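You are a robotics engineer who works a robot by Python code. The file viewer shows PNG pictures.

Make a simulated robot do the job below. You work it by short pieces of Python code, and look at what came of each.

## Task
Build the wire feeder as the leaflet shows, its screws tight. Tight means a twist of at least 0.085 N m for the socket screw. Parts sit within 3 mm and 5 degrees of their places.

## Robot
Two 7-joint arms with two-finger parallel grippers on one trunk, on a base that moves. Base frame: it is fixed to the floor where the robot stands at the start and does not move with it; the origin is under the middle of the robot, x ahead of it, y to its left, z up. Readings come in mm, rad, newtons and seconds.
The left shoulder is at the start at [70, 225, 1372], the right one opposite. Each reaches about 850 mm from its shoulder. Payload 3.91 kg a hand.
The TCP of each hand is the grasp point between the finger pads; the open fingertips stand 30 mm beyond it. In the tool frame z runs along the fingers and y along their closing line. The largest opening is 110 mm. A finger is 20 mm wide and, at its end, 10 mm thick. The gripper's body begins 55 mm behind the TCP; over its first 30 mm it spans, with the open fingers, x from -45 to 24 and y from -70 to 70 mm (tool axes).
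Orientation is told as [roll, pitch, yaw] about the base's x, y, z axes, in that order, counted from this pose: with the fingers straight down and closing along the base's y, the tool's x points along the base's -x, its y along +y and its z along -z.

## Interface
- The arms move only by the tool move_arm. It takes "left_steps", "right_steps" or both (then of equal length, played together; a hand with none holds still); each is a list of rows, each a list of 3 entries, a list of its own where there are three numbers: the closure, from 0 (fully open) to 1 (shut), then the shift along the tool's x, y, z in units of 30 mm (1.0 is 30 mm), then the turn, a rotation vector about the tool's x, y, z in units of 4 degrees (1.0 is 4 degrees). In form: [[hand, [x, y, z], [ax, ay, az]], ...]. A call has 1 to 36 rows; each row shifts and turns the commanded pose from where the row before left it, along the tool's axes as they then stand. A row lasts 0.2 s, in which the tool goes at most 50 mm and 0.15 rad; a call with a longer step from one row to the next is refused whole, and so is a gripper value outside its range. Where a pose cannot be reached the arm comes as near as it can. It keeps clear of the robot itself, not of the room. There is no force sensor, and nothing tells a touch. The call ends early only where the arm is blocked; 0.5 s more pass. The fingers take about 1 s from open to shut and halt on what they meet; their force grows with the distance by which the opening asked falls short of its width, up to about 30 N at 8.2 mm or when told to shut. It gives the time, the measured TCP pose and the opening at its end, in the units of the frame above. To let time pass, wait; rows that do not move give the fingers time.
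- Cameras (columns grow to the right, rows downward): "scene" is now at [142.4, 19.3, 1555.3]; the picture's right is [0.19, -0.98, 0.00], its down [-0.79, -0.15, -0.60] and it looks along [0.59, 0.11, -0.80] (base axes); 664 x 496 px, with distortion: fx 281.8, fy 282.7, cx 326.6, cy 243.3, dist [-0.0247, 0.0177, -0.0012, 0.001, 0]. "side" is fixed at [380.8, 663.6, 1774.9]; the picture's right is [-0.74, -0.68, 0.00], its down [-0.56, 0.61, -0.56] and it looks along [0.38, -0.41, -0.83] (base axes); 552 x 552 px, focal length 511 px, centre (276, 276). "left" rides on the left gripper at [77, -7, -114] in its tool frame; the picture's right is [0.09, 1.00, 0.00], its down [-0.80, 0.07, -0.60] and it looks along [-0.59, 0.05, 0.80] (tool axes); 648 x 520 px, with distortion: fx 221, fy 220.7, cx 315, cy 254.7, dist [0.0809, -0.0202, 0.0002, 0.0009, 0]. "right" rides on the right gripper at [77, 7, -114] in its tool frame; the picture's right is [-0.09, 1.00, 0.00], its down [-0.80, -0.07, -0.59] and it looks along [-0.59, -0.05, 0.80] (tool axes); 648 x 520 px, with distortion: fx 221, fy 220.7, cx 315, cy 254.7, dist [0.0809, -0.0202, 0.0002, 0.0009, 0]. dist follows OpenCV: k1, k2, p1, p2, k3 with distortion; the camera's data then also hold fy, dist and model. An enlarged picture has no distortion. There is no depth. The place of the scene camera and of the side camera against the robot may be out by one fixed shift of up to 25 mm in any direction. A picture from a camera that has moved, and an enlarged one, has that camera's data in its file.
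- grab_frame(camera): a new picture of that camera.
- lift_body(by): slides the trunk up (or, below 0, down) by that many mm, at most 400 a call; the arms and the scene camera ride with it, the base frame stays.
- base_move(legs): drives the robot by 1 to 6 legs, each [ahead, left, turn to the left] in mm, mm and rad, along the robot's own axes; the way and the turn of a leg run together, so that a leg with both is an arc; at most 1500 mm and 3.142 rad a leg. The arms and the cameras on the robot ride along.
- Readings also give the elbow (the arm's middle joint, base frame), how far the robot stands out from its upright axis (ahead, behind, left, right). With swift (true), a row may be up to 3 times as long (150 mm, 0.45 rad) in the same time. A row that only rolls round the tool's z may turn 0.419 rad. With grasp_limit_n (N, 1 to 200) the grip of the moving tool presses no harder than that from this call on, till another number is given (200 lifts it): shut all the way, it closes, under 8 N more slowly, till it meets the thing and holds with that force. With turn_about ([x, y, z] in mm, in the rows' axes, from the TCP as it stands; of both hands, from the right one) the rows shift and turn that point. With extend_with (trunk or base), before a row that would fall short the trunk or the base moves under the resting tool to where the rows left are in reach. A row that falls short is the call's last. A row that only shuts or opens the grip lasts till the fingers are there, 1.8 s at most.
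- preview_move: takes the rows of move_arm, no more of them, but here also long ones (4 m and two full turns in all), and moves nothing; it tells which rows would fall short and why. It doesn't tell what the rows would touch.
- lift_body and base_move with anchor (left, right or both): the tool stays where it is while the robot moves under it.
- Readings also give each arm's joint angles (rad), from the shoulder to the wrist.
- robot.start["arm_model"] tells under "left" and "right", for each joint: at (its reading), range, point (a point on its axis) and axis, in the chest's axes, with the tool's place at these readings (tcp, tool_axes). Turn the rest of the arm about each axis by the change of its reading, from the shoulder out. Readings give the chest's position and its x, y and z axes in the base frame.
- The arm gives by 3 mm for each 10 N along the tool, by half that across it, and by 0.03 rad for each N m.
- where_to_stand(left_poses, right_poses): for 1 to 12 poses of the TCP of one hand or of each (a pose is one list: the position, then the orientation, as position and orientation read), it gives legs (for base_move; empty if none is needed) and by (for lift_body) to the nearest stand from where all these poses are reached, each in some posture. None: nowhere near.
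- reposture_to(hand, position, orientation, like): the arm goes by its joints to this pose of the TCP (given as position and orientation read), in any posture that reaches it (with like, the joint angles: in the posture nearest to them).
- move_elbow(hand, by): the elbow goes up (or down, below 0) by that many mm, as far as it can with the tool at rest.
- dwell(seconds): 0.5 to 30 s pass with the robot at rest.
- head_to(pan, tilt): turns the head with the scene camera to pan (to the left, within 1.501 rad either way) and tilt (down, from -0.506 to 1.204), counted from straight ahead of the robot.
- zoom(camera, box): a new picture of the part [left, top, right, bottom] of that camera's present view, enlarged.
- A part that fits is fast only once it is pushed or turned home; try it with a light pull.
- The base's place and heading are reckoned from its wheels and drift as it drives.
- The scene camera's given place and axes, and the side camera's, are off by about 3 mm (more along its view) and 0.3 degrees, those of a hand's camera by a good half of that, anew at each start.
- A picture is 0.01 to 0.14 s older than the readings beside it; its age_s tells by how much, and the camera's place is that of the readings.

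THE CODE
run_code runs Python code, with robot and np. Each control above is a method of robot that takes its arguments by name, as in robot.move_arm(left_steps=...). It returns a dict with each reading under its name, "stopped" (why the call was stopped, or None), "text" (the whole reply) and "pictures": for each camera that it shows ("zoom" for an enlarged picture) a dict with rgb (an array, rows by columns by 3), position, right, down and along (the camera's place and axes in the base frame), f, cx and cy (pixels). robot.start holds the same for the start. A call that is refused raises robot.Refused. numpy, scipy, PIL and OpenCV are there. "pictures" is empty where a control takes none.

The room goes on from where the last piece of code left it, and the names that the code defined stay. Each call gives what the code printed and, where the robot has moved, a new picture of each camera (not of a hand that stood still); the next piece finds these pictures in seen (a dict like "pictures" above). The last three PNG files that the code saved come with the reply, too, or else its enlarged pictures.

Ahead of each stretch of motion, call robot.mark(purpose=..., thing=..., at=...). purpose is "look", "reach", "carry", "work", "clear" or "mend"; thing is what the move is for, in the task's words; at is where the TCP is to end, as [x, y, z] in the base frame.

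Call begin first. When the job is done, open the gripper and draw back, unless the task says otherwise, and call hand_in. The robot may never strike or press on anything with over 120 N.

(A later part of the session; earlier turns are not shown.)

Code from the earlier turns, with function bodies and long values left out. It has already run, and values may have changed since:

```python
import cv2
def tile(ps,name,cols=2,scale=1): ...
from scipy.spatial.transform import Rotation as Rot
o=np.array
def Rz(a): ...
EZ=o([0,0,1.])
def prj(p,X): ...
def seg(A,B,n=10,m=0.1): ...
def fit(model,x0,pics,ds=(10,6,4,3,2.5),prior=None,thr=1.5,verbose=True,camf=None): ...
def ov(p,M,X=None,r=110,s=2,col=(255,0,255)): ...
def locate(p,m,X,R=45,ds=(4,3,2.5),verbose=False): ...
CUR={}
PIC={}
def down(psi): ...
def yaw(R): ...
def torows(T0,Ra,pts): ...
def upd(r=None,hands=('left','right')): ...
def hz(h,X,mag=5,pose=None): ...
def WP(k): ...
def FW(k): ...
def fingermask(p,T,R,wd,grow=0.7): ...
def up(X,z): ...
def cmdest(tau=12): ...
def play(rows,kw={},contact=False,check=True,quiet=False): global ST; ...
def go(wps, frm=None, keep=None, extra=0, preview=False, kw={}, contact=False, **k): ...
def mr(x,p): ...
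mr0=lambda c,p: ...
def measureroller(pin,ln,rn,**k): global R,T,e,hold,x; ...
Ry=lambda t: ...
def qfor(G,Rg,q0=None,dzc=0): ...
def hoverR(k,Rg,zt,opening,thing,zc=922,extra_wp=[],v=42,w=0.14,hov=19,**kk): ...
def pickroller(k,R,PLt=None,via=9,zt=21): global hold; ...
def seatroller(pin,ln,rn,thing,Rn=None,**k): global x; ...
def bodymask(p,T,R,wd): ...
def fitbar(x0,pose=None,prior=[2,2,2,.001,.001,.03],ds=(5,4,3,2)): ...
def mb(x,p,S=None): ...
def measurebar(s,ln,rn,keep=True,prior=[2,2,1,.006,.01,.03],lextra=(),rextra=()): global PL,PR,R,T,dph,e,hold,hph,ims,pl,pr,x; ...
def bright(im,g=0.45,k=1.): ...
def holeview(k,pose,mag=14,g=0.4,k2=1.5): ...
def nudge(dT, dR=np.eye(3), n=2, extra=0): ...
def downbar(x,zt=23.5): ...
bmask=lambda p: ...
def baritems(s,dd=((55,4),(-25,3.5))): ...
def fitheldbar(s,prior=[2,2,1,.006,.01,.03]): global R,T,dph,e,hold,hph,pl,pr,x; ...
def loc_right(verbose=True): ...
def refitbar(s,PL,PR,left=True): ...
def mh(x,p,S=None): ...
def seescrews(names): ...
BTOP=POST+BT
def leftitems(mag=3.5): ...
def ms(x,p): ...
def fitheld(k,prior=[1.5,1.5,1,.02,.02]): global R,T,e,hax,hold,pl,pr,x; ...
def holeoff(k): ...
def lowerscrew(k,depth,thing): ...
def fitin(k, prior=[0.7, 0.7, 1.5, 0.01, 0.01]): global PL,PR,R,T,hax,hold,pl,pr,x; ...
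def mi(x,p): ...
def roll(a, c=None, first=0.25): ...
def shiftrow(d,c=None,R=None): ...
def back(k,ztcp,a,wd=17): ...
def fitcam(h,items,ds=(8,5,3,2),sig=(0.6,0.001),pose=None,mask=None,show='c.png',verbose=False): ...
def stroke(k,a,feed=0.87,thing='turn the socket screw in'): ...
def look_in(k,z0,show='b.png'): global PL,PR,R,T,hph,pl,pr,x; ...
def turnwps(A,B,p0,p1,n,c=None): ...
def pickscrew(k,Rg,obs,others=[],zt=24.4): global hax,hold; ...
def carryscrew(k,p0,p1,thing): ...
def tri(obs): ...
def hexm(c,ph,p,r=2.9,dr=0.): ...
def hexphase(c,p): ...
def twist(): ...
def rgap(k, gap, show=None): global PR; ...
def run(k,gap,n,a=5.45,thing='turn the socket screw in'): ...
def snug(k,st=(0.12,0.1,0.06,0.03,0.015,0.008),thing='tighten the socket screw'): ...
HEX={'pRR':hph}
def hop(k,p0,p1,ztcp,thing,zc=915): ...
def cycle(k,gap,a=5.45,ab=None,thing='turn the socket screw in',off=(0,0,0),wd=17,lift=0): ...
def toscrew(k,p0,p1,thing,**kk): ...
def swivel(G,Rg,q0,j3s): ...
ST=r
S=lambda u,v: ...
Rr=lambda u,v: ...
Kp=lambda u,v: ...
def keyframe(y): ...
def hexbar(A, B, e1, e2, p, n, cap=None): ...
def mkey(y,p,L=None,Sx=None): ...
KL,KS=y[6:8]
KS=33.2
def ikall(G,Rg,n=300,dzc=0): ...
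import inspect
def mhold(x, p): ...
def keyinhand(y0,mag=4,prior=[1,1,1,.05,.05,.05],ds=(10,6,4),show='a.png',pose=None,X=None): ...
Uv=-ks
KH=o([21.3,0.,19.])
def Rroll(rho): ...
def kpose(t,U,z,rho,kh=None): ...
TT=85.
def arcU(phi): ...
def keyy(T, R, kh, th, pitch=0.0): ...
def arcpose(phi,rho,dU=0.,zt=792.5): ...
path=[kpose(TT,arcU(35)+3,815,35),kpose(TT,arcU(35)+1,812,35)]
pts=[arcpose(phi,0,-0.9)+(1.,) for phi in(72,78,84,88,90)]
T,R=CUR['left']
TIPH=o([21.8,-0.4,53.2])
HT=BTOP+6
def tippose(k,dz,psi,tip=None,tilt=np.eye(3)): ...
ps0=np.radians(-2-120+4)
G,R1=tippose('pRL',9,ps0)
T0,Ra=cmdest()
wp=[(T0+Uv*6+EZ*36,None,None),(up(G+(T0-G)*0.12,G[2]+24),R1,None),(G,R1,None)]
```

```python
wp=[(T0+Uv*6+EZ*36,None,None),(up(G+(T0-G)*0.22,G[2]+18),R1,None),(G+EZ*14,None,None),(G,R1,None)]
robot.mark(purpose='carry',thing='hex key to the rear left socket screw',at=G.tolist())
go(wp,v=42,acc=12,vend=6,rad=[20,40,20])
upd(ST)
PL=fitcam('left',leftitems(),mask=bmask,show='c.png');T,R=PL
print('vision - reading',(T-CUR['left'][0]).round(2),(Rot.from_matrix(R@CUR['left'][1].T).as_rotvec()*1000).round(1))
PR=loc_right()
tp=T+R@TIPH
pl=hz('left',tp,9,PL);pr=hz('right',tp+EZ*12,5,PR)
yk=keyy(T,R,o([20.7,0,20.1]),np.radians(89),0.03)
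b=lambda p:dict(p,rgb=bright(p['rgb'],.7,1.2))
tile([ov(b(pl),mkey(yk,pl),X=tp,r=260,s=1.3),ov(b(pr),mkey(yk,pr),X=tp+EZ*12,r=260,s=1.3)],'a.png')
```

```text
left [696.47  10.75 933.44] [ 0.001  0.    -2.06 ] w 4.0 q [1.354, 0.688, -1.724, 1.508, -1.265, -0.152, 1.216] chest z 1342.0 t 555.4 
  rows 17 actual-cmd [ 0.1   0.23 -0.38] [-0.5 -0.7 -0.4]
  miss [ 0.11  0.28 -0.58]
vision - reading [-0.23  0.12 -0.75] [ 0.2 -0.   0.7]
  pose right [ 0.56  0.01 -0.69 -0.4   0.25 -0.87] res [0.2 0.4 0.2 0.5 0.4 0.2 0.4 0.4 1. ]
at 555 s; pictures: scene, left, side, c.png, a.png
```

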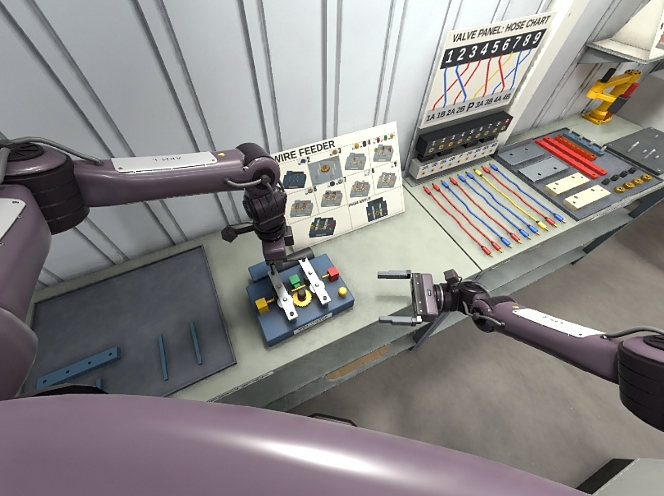

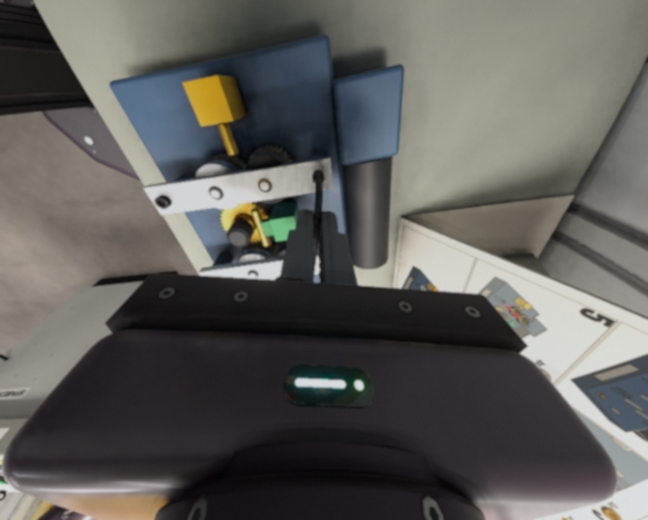

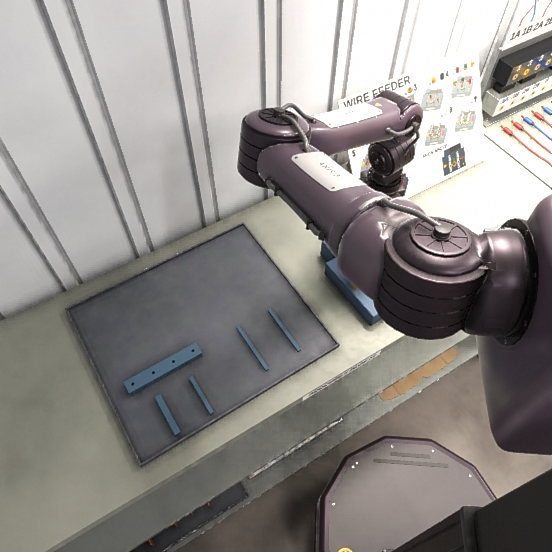

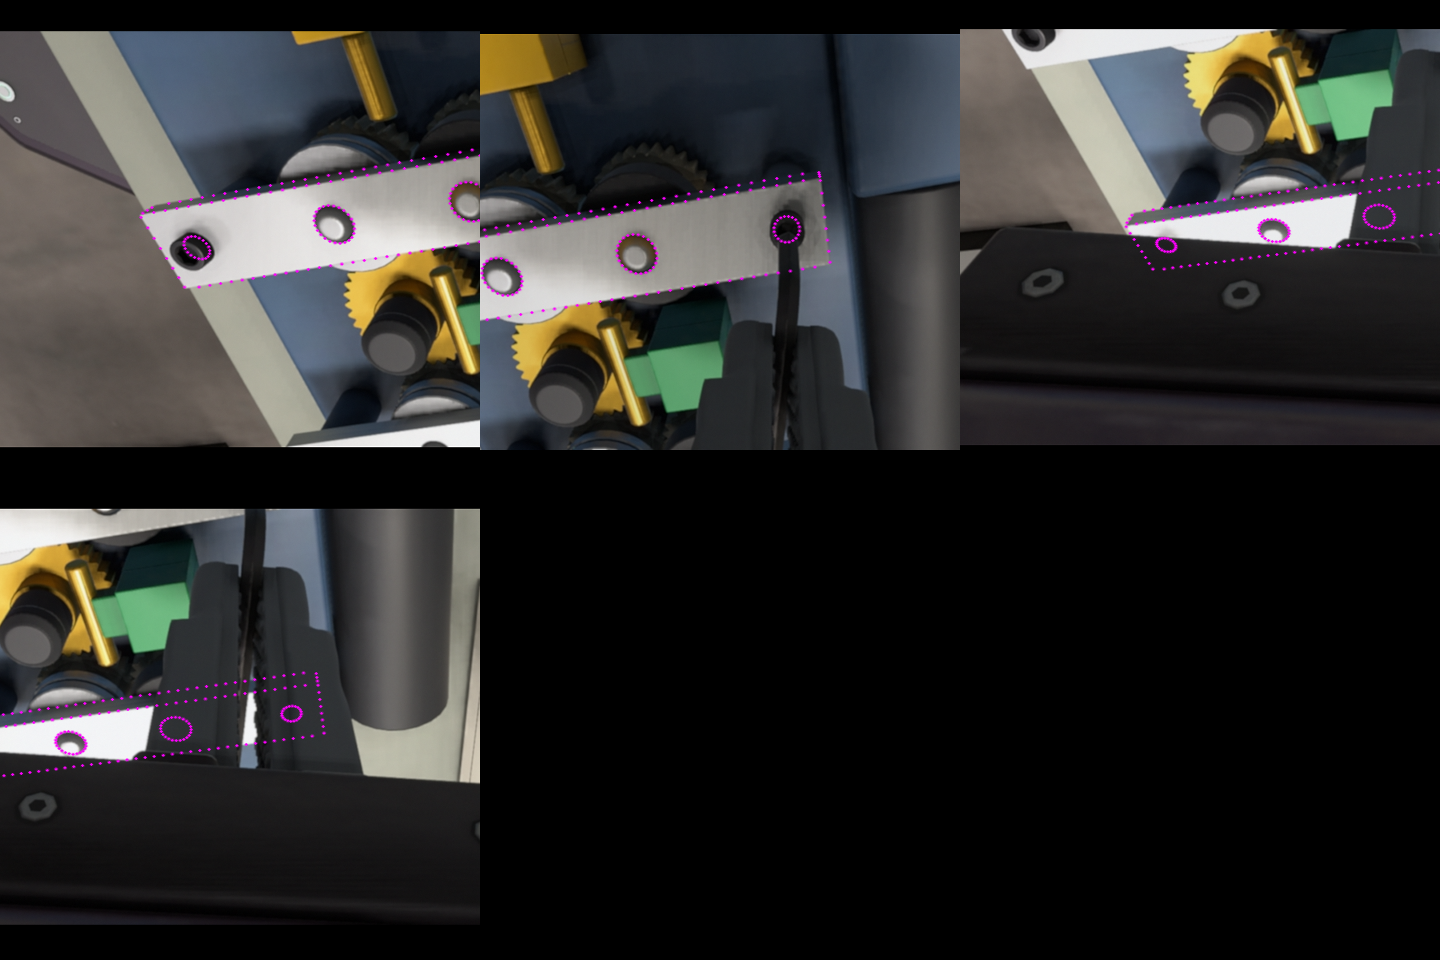

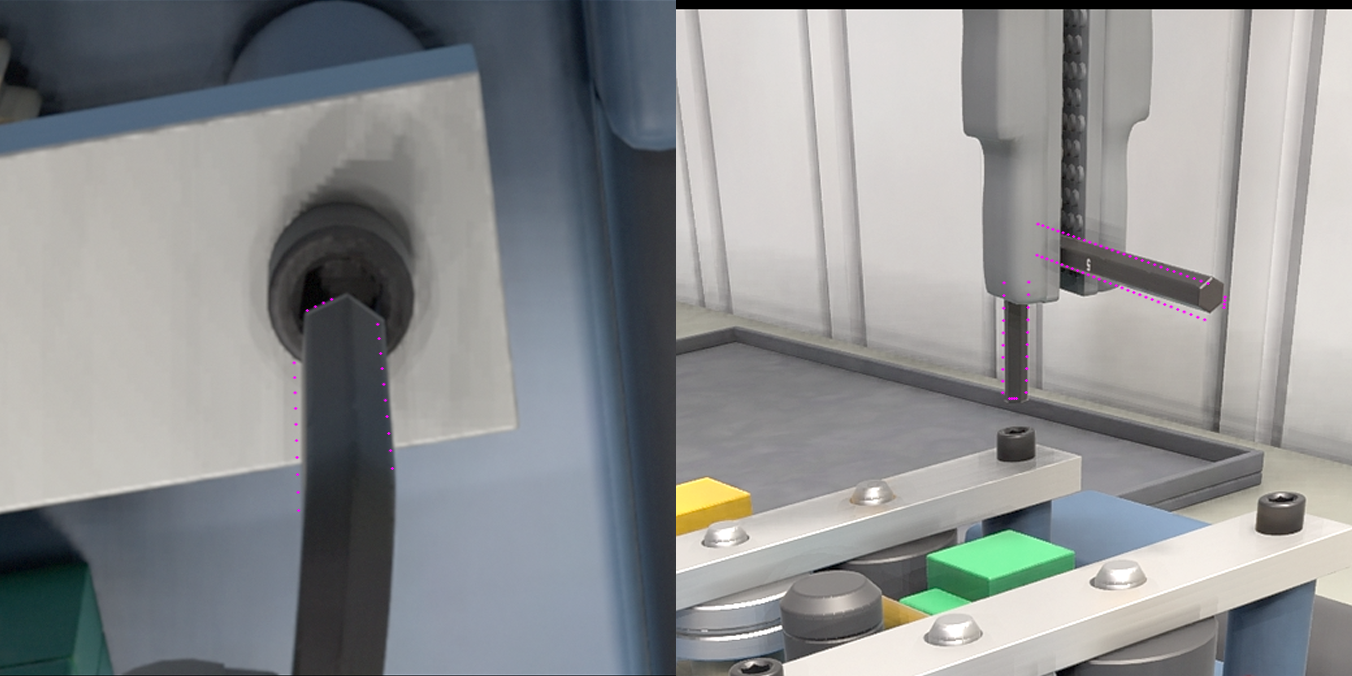

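```python
def hexend(E,ax,e1,n,p,r=2.86,k=5):
    # the outline edges of a bar's end (ax points out of the end)
    V=o([E+r*(np.cos(i*np.pi/3)*e1+np.sin(i*np.pi/3)*n) for i in range(7)]);w=p['position']-E;out=[]
    for i in range(6):
        m=(V[i]+V[i+1])/2-E;side=m@w>0;face=ax@w>0
        if side!=face:out.append(seg(V[i],V[i+1],k,.2))
    return out
def hexsil(A,B,e1,e2,p,n,r=2.86):
    V=o([r*(np.cos(i*np.pi/3)*e1+np.sin(i*np.pi/3)*e2) for i in range(6)]);d=(B-A)/np.linalg.norm(B-A)
    w=np.cross(d,(A+B)/2-p['position']);s=V@w;return [seg(A+V[i],B+V[i],n,0.03) for i in(s.argmax(),s.argmin())]
def kmodel(tip,A,p,long=True):
    d,s,n=A.T;c=tip-s*KS
    out=hexsil(c+s*11,tip,d,n,p,14)+hexend(tip,s,d,n,p)
    if long:out+=hexsil(c+d*40,c+d*KL,s,n,p,14)+hexend(c+d*KL,d,s,n,p)
    return np.vstack(out)
A0=np.c_[o([-1.,0,0]),o([0,0,1.]),np.cross(o([-1.,0,0]),o([0,0,1.]))]
def kfit(T,R,pl,pr,x0,prior=[2,2,2,40,40,10],ds=(12,8,5,3),verbose=True):
    # x: tip in the hand, small turn (mrad) in the hand
    pl['long']=False;pr['long']=True
    m=lambda x,p:kmodel(T+R@x[:3],R@Rot.from_rotvec(x[3:6]*1e-3).as_matrix()@A0,p,p['long'])
    x=fit(m,x0,[pl,pr],ds=ds,prior=prior,thr=0.8,verbose=verbose);return x,m
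wd=ST['left_width']
pl=hz('left',tp-R[:,2]*4,10,PL);pr=fingermask(hz('right',tp+EZ*18,6,PR),T,R,5.,grow=1.2)
xk,m=kfit(T,R,pl,pr,np.r_[TIPH,0,10,0])
tile([ov(b(pl),m(xk,pl),X=tp,r=260,s=1.3),ov(b(pr),m(xk,pr),X=tp+EZ*18,r=260,s=1.3)],'a.png')
print('tip',(T+R@xk[:3]).round(2),'rel bore',(T+R@xk[:3]-up(FW('pRL'),HT)).round(2))
```

```text
fit [21.64 -0.08 53.94  1.92  8.53  1.47] inl 101/129 med 0.27
tip [706.37  30.01 878.76] rel bore [0.12 0.1  6.94]
at 555 s; pictures: a.png
```

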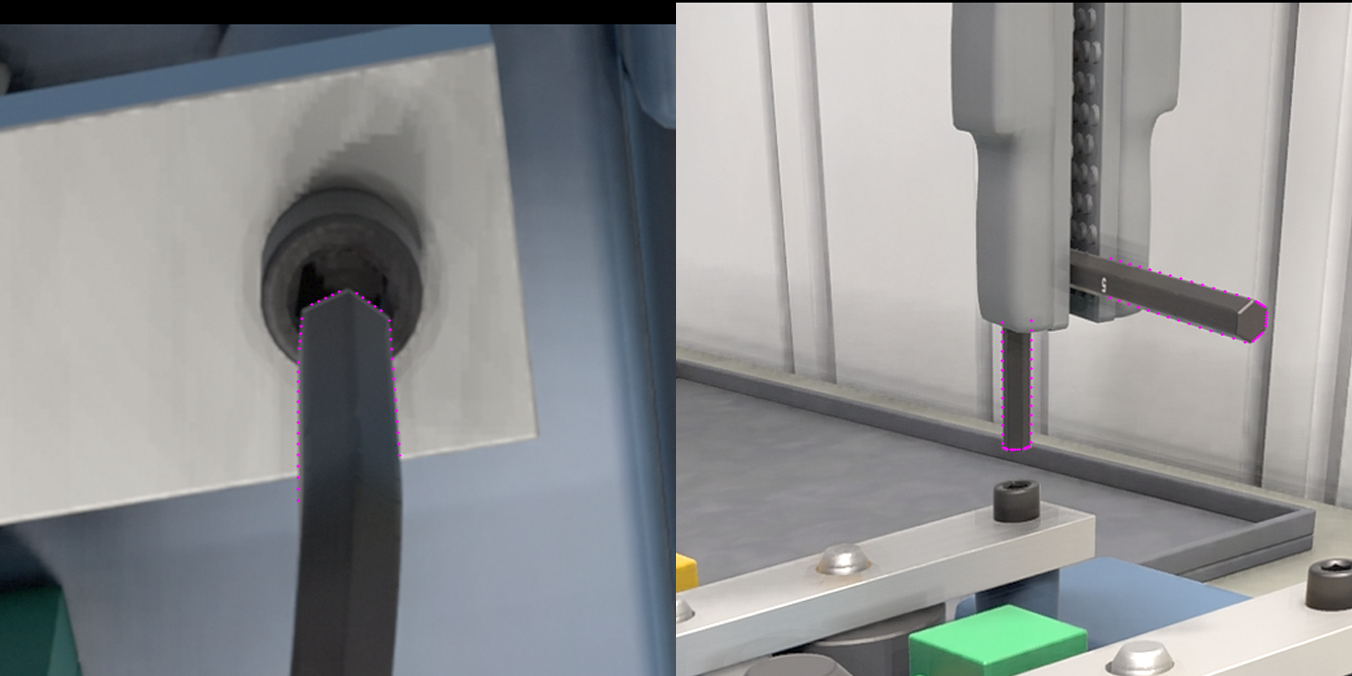

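```python
XK=xk.copy()
def keymask(p,T,R,xk,grow=0.25):
    tip=T+R@xk[:3];A=R@Rot.from_rotvec(xk[3:6]*1e-3).as_matrix()@A0;d,s,n=A.T
    m=np.ones(p['rgb'].shape[:2],np.uint8) if 'mask' not in p else p['mask'].astype(np.uint8)
    P=o([tip+s*h+(2.89+grow)*(np.cos(i*np.pi/3)*d+np.sin(i*np.pi/3)*n) for i in range(6) for h in(grow,-30)])
    cv2.fillConvexPoly(m,cv2.convexHull(np.round(prj(p,P)).astype(np.int32)),0);p['mask']=m>0;return p
c=up(FW('pRL'),HT)
ph=keymask(hz('left',c-EZ*1,16,PL),T,R,XK)
hx=locate(ph,mh,c,0,ds=(12,8,5),verbose=True);print(hx-c)
q=dict(ph,rgb=bright(ph['rgb'],.5,2.))
tile([ov(q,mh(hx,ph)[:1],X=c,r=160,s=2.1),ov(q,np.vstack([mh(hx,ph),hexm(hx,HEX['pRL'],ph)]),X=c,r=160,s=2.1)],'a.png')
print(np.degrees(yaw(R)))
```

```text
fit [706.32  30.01] inl 38/88 med 0.54
[0.074 0.101 0.   ]
-117.97827560309359
at 555 s; pictures: a.png
```

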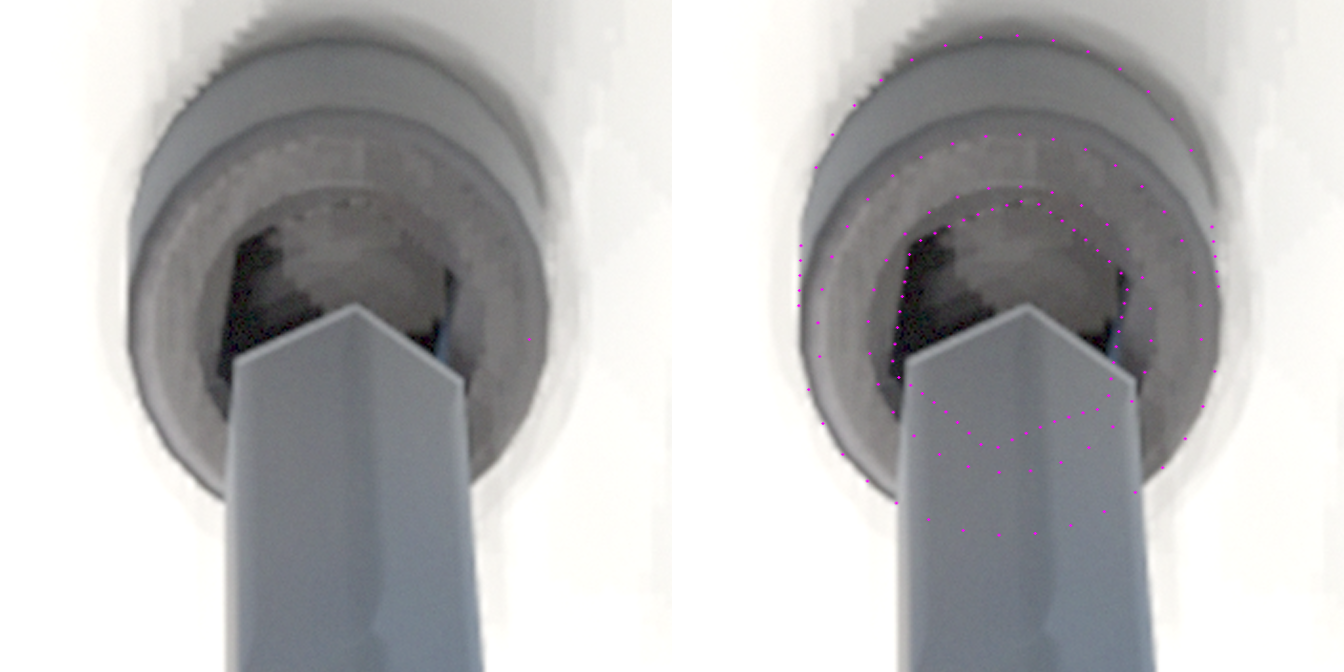

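```python
TIPH=XK[:3].copy();TILT=Rot.from_rotvec(-XK[3:6]*1e-3*o([1,1,0])).as_matrix()
def kp(k,dz,deg):return tippose(k,dz,np.radians(deg),TIPH,TILT)
def klook(k,show='a.png',refit=False):
    global PL,PR,T,R,xk,pl,pr,TIP
    PL=fitcam('left',leftitems(),mask=bmask,show=None);T,R=PL;PR=loc_right(False);c=up(FW(k),HT)
    tp=T+R@XK[:3];pl=hz('left',c,14,PL);pr=fingermask(hz('right',c+EZ*17,np.linalg.norm(c-PIC['right']['position'])/75,PR),T,R,5.,grow=1.2)
    def m(x,p):
        tip=T+R@x[:3];A=R@Rot.from_rotvec(x[3:6]*1e-3).as_matrix()@A0;d,s,n=A.T;cc=tip-s*KS
        if p is pr:out=hexsil(cc+s*12,tip-s*6,d,n,p,10)+hexsil(cc+d*36,cc+d*KL,s,n,p,14)+hexend(cc+d*KL,d,s,n,p)
        else:out=hexsil(cc+s*11,tip-s*5,d,n,p,14)
        return np.vstack(out)
    xk=fit(m,XK,[pl,pr],ds=(10,6,4),prior=[.1,.4,1,10,10,20],thr=0.8,verbose=False)
    hx=locate(keymask(dict(pl),T,R,xk),mh,c,0,ds=(12,8,5));TIP=T+R@xk[:3]
    Cc,Rc=cmdest();tc=Cc+Rc@XK[:3]
    print('  key in hand',xk.round(2),'| tip-socket',(TIP-hx).round(2),'head-map',(hx-c)[:2].round(2),'cmd tip',(tc-c).round(2),'psi %.2f cmd %.2f'%(np.degrees(yaw(R)),np.degrees(yaw(Rc))),'w',ST['left_width'])
    tile([ov(dict(pl,rgb=bright(pl['rgb'],.55,1.6)),m(xk,pl)[::3],X=c,r=190,s=1.5),ov(dict(pr,rgb=bright(pr['rgb'],.7,1.2)),m(xk,pr)[::3],X=c+EZ*17,r=260,s=1.1)],show)
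    return TIP-hx
G,R1=kp('pRL',0.9,-122)
robot.mark(purpose='reach',thing='rear left socket screw, with the hex key',at=G.tolist())
go([(G,R1,None)],frm=PL,v=4,acc=4)
e=klook('pRL')
```

```text
left [695.07  13.1  926.33] [ 0.004 -0.006 -2.13 ] w 4.0 q [1.347, 0.695, -1.737, 1.517, -1.239, -0.157, 1.143] chest z 1342.0 t 556.4 
  rows 2 actual-cmd [ 0.06  1.22 -0.99] [-0.3 -2.7 -0.6]
  miss [ 0.06  1.14 -0.51]
  key in hand [21.67 -0.08 53.98  0.67  4.9   0.38] | tip-socket [0.2  0.63 0.51] head-map [0.07 0.13] cmd tip [ 0.01 -0.03  1.4 ] psi -122.03 cmd -122.03 w 4.0
at 556 s; pictures: scene, left, side, a.png
```

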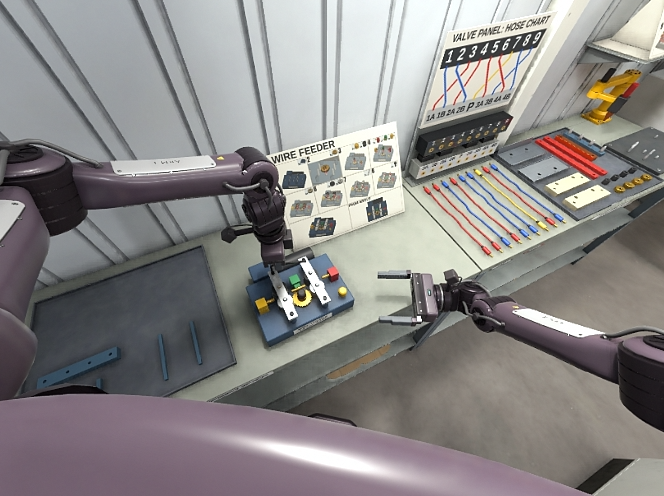

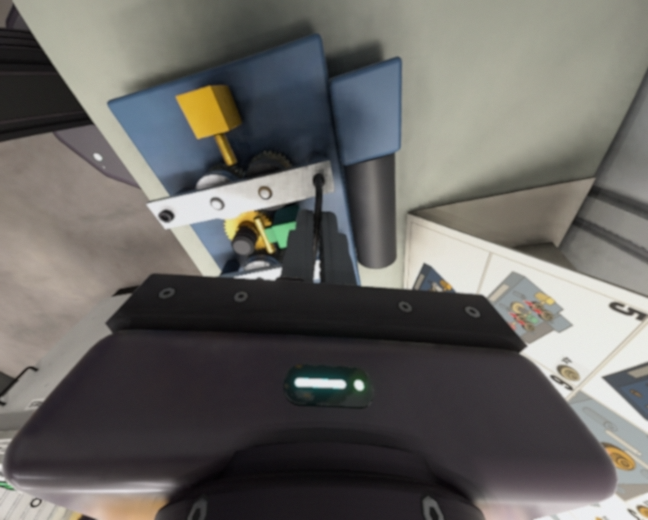

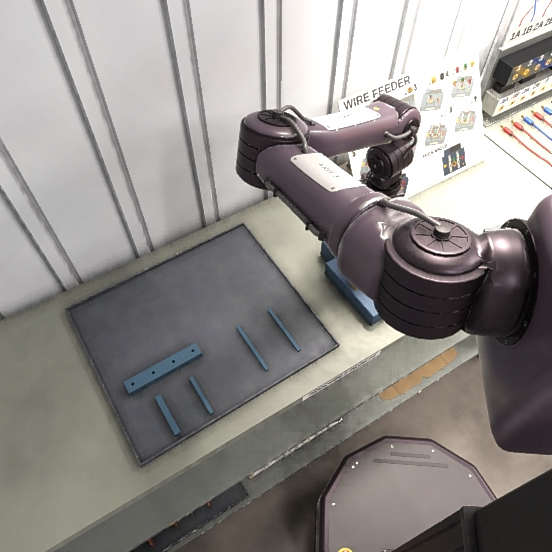

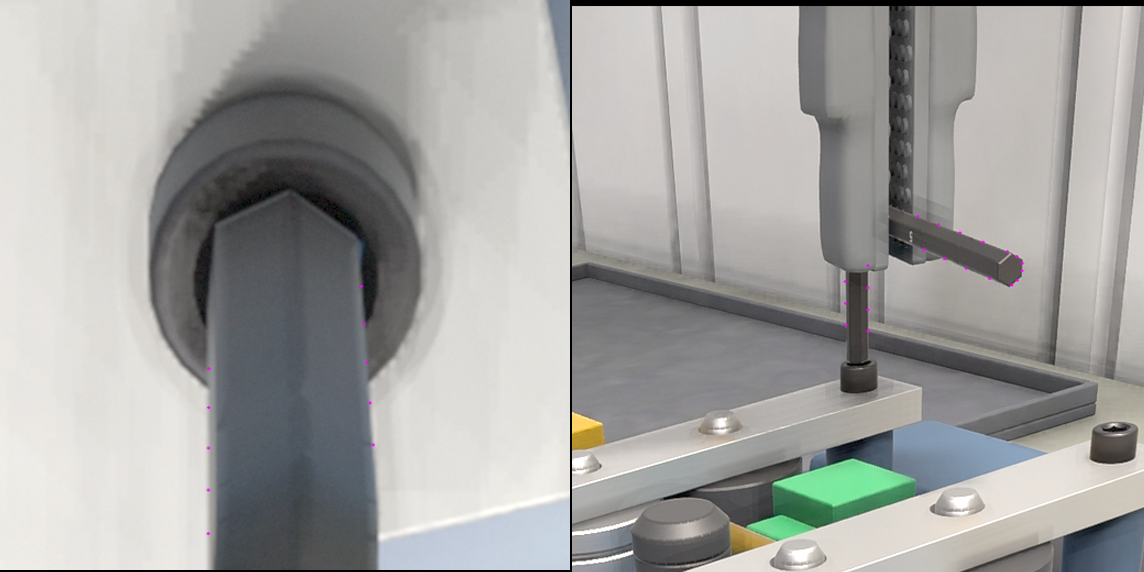

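```python
robot.mark(purpose='work',thing='rear left socket screw (key into the socket)',at=(CUR['left'][0]-EZ*3).tolist())
def nud(steps,about=None):
    # steps: (shift, turn in deg about the upright through the tip), each from the present commanded pose
    T0,Ra=cmdest();pv=T0+Ra@XK[:3];pts=[]
    for d,a in steps:
        Q=Rz(np.radians(a));pts.append((pv+Q@(T0-pv)+o(d,float),Q@Ra,1.))
    return play(torows(T0,Ra,pts),contact=True)
nud([([-0.15,-0.5,-0.4],0),([-0.15,-0.5,-1.5],0),([-0.15,-0.5,-2.6],-0.5)])
e=klook('pRL')
```

```text
left [693.98  11.27 926.22] [ 0.004 -0.006 -2.141] w 4.0 q [1.346, 0.688, -1.737, 1.508, -1.239, -0.155, 1.133] chest z 1342.0 t 557.3 
  rows 3 actual-cmd [-0.72 -0.2   1.49] [ 0.2 -3.5 -2. ]
  key in hand [21.71 -0.14 54.12  2.19  6.04 -0.34] | tip-socket [-0.42 -1.07  0.01] head-map [0.08 0.08] cmd tip [-0.14 -0.53 -1.2 ] psi -122.60 cmd -122.53 w 4.0
at 557 s; pictures: scene, side, a.png
```

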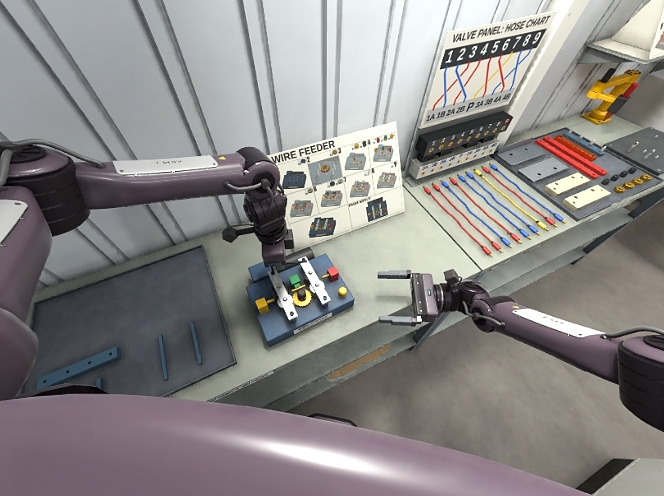

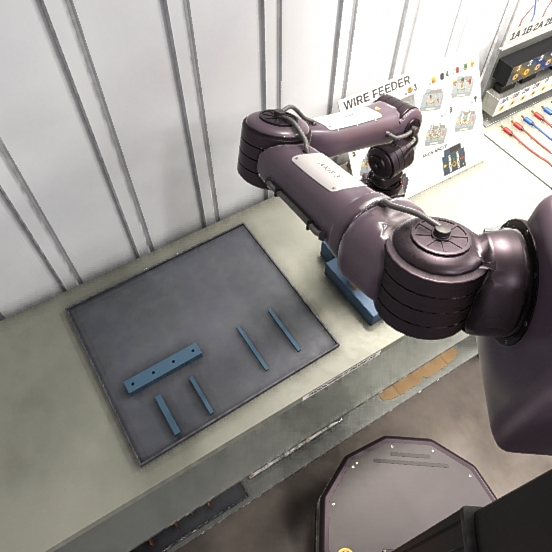

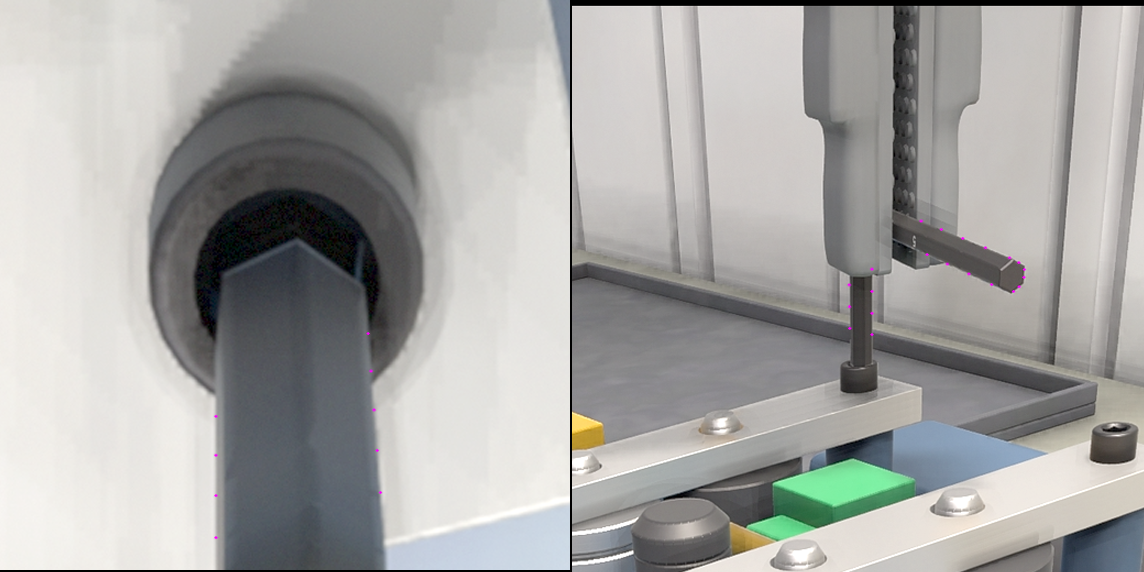

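```python
cx=o([0.21,0.62])
st=[(np.r_[cx,0],0),(np.r_[cx+[0.25,0.55],-0.1],0.5)]
for i,a in enumerate(np.radians([65+72*j for j in range(1,5)])):st.append((np.r_[cx+0.5*o([np.cos(a),np.sin(a)]),-0.2-0.1*i],[1,0,-1,-1.5][i]))
st.append((np.r_[cx,-0.7],-1))
nud(st)
e=klook('pRL')
```

```text
left [694.7   12.33 924.29] [ 0.001 -0.006 -2.16 ] w 4.0 q [1.344, 0.689, -1.74, 1.508, -1.237, -0.155, 1.112] chest z 1342.0 t 558.8 
  rows 7 actual-cmd [0.1  0.03 0.27] [ 1.4  0.1 -4.4]
  key in hand [21.72 -0.01 54.09 -0.42  7.42  1.13] | tip-socket [ 0.08  0.07 -1.83] head-map [0.13 0.09] cmd tip [ 0.07  0.09 -1.9 ] psi -123.74 cmd -123.53 w 4.0
at 559 s; pictures: scene, side, a.png
```

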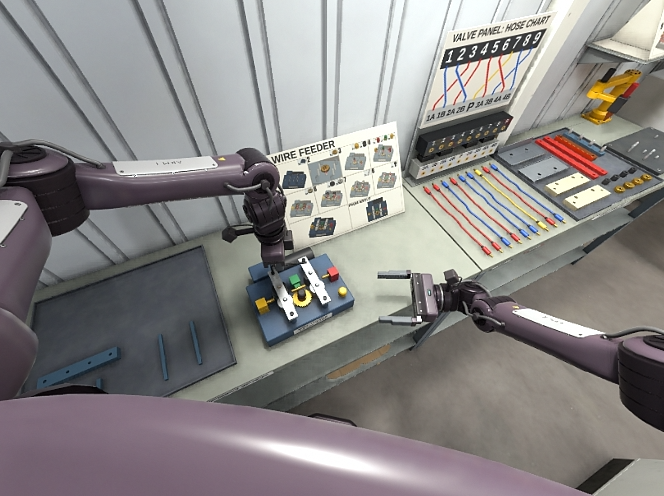

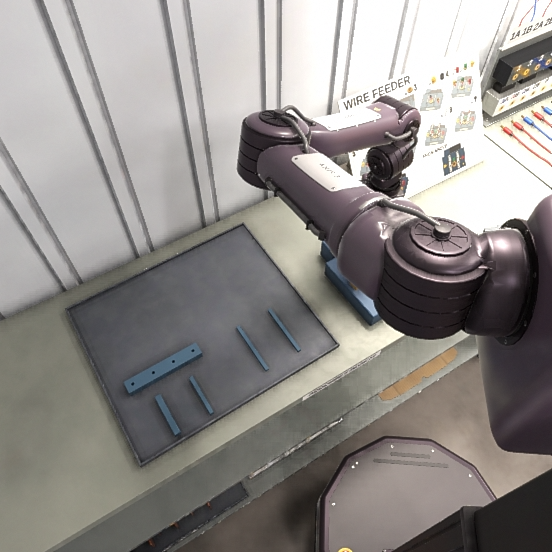

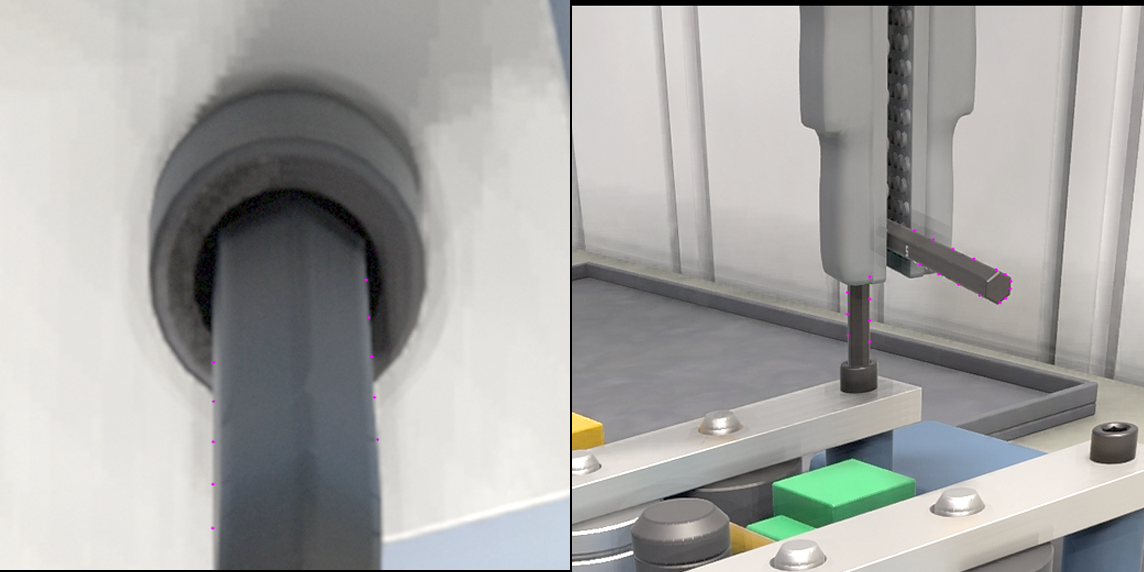

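```python
robot.mark(purpose='work',thing='rear left socket screw (tighten with the hex key)',at=(CUR['left'][0]-EZ*2).tolist())
nud([([0,0,-1.0],0),([0,0,-1.7],-1),([0,0,-1.7],-4),([0,0,-1.7],-7),([0,0,-1.7],-9)])
e=klook('pRL')
```

```text
left [692.41  14.16 923.1 ] [-0.002 -0.007 -2.306] w 4.1 q [1.353, 0.689, -1.758, 1.517, -1.229, -0.15, 0.979] chest z 1341.5 t 560.1 
  rows 5 actual-cmd [ 0.43 -0.19  0.78] [2.6 1.9 7.3]
  key in hand [ 21.73  -0.31  54.    -0.81   6.21 -14.33] | tip-socket [ 0.09  0.03 -3.04] head-map [ 0.14 -0.  ] cmd tip [ 0.07  0.09 -3.6 ] psi -132.01 cmd -132.53 w 4.1
at 560 s; pictures: scene, left, side, a.png
```

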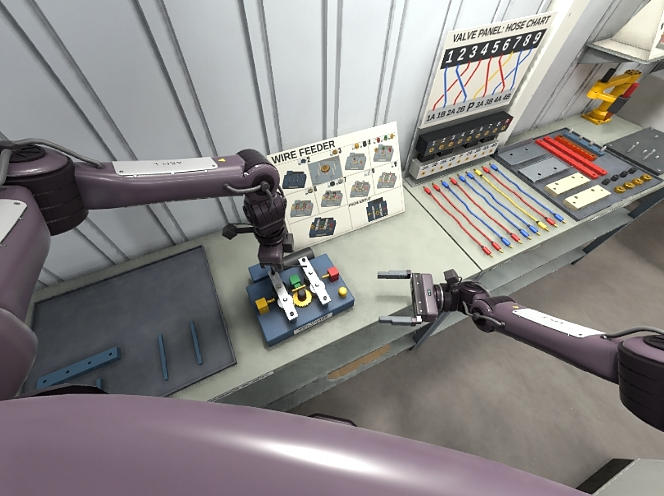

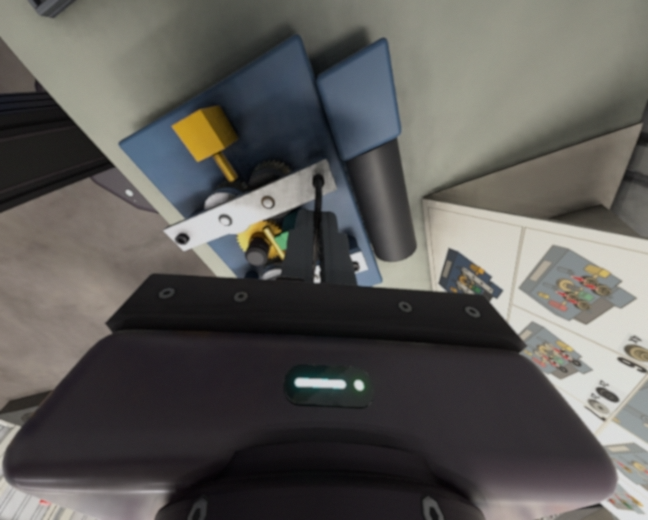

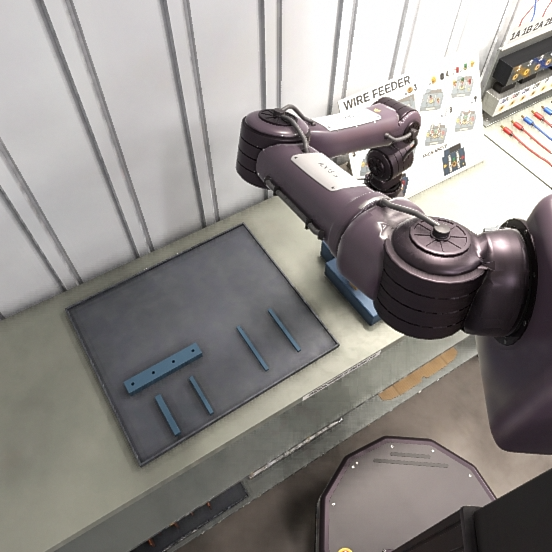

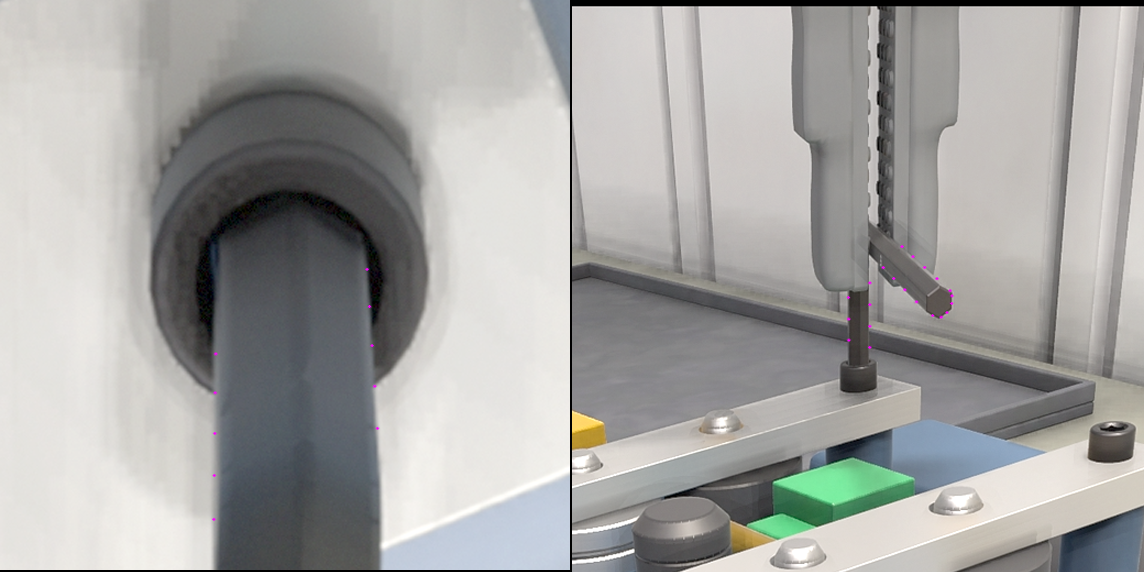

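```python
LOGK=[('pRL',np.degrees(yaw(cmdest()[1])),np.degrees(yaw(R)),xk[5],ST['left_width'])]
def kturn(k,deg,dz=0.):
    n=int(np.ceil(abs(deg)/3));nud([([0,0,dz*(i+1)/n],-deg*(i+1)/n) for i in range(n)]);e=klook(k)
    LOGK.append((k,np.degrees(yaw(cmdest()[1])),np.degrees(yaw(R)),xk[5],ST['left_width']))
    for l in LOGK:
        if l[0]==k:print('   cmd %.2f hand %.2f key %.2f  wrist lag %.1f pad lag %.1f mrad w %.1f'%(l[1],l[2],l[2]-np.degrees(l[3]*1e-3),np.radians(l[2]-l[1])*1e3,-l[3],l[4]))
kturn('pRL',6)
```

```text
left [690.86  16.26 923.7 ] [ 0.002 -0.008 -2.411] w 4.2 q [1.389, 0.695, -1.803, 1.545, -1.208, -0.131, 0.895] chest z 1338.6 t 561.3 
  rows 2 actual-cmd [0.44 0.32 1.37] [-0.5 -0.3  6.9]
  key in hand [ 21.74  -0.44  55.19   0.16  -1.77 -16.31] | tip-socket [ 0.13  0.13 -3.92] head-map [0.2  0.03] cmd tip [ 0.07  0.09 -3.6 ] psi -138.09 cmd -138.53 w 4.2
   cmd -132.53 hand -132.01 key -131.19  wrist lag 9.0 pad lag 14.3 mrad w 4.1
   cmd -138.53 hand -138.09 key -137.16  wrist lag 7.7 pad lag 16.3 mrad w 4.2
at 561 s; pictures: scene, left, side, a.png
```

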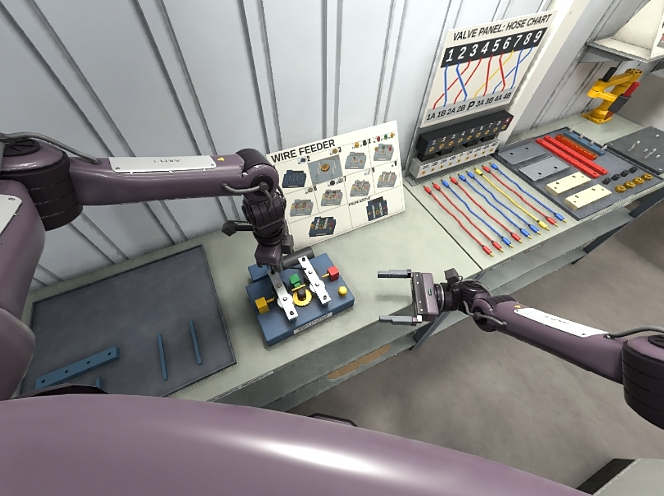

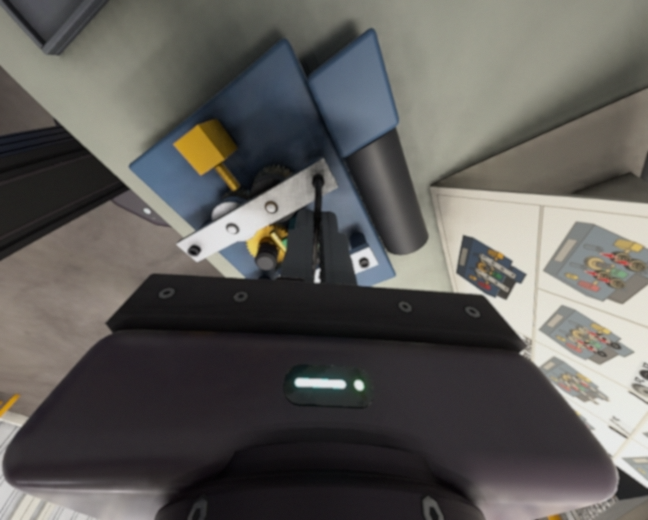

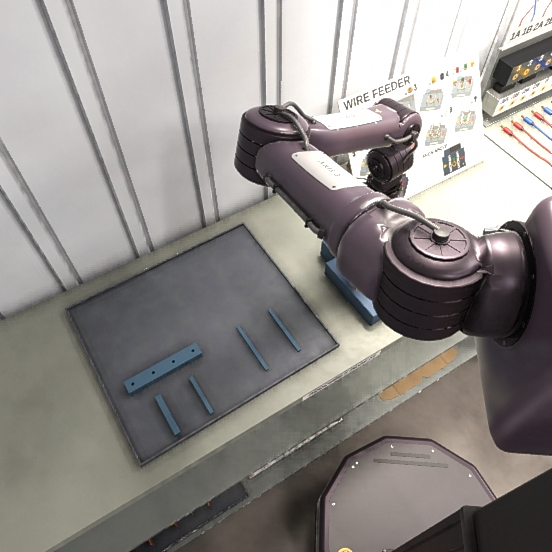

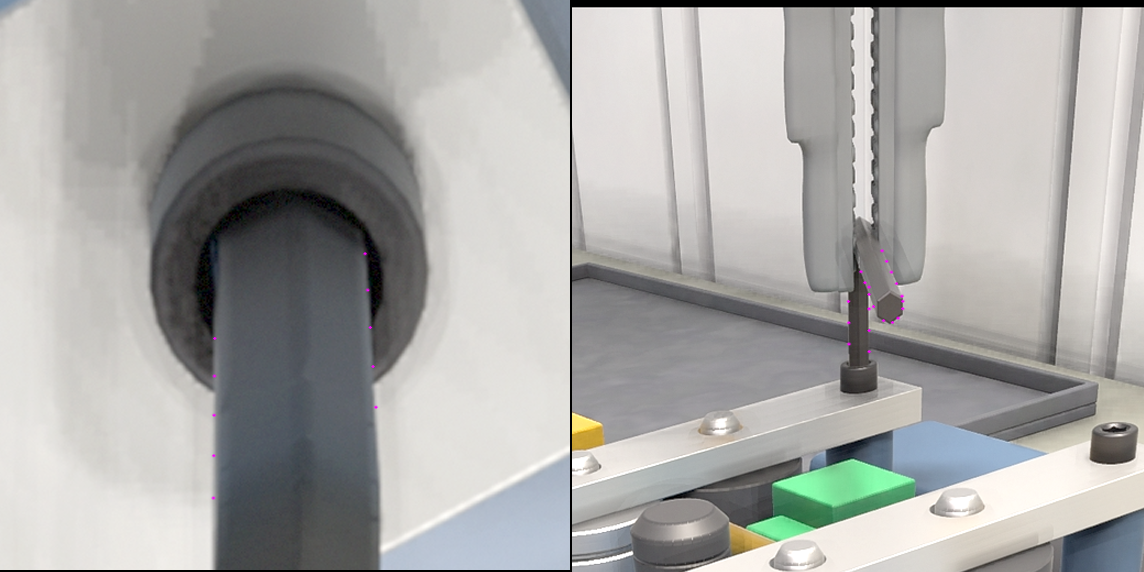

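```python
def ortho(p,c,half=6.,n=600):
    g=np.linspace(-half,half,n);X,Y=np.meshgrid(g,-g);P=np.c_[X.ravel()+c[0],Y.ravel()+c[1],np.full(n*n,c[2])]
    uv=prj(p,P).reshape(n,n,2).astype(np.float32);return cv2.remap(p['rgb'],uv[...,0],uv[...,1],cv2.INTER_CUBIC)
c=up(FW('pRL'),HT)
acc=[hz('left',c,20,PL) for i in range(4)]
p2=dict(acc[0],rgb=np.mean([a['rgb'] for a in acc],0).astype(np.uint8))
O0=ortho(ph,hx);O1=ortho(p2,c+o([.2,.03,0]))
tile([bright(O0,.6,2.5),bright(O1,.6,2.5)],'a.png')
```

```text
at 561 s; pictures: a.png
```

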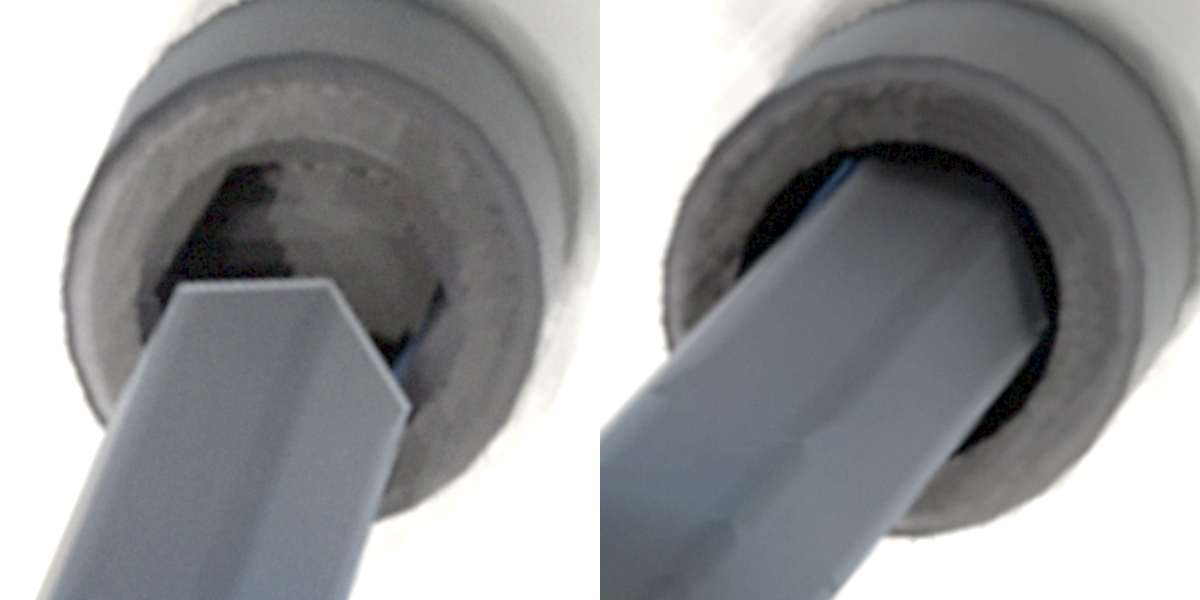

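```python
def kturn(k,deg,dz=0.,step=5):
    n=int(np.ceil(abs(deg)/step));nud([([0,0,dz*(i+1)/n],-deg*(i+1)/n) for i in range(n)]);e=klook(k)
    LOGK.append((k,np.degrees(yaw(cmdest()[1])),np.degrees(yaw(R)),xk[5],ST['left_width']))
    for l in LOGK:
        if l[0]==k:print('   cmd %.2f hand %.2f key %.2f  wrist lag %.1f pad lag %.1f mrad w %.1f'%(l[1],l[2],l[2]-np.degrees(l[3]*1e-3),np.radians(l[2]-l[1])*1e3,-l[3],l[4]))
kturn('pRL',24)
p2=hz('left',c,20,PL);O2=ortho(p2,c+o([.2,.03,0]));tile([bright(O1,.6,2.5),bright(O2,.6,2.5)],'b.png')
```

```text
left [686.66  22.52 923.64] [-0.001 -0.009 -2.825] w 4.3 q [1.421, 0.705, -1.854, 1.581, -1.185, -0.113, 0.51] chest z 1338.6 t 562.8 
  rows 5 actual-cmd [ 0.59 -1.1   1.32] [ 1.4  2.3 11.3]
  key in hand [ 21.62  -0.45  53.99  -5.37  11.16 -26.34] | tip-socket [ 0.02 -0.05 -2.97] head-map [ 0.11 -0.09] cmd tip [ 0.07  0.09 -3.6 ] psi -161.85 cmd -162.53 w 4.3
   cmd -132.53 hand -132.01 key -131.19  wrist lag 9.0 pad lag 14.3 mrad w 4.1
   cmd -138.53 hand -138.09 key -137.16  wrist lag 7.7 pad lag 16.3 mrad w 4.2
   cmd -162.53 hand -161.85 key -160.34  wrist lag 11.9 pad lag 26.3 mrad w 4.3
at 563 s; pictures: scene, left, side, a.png, b.png
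```

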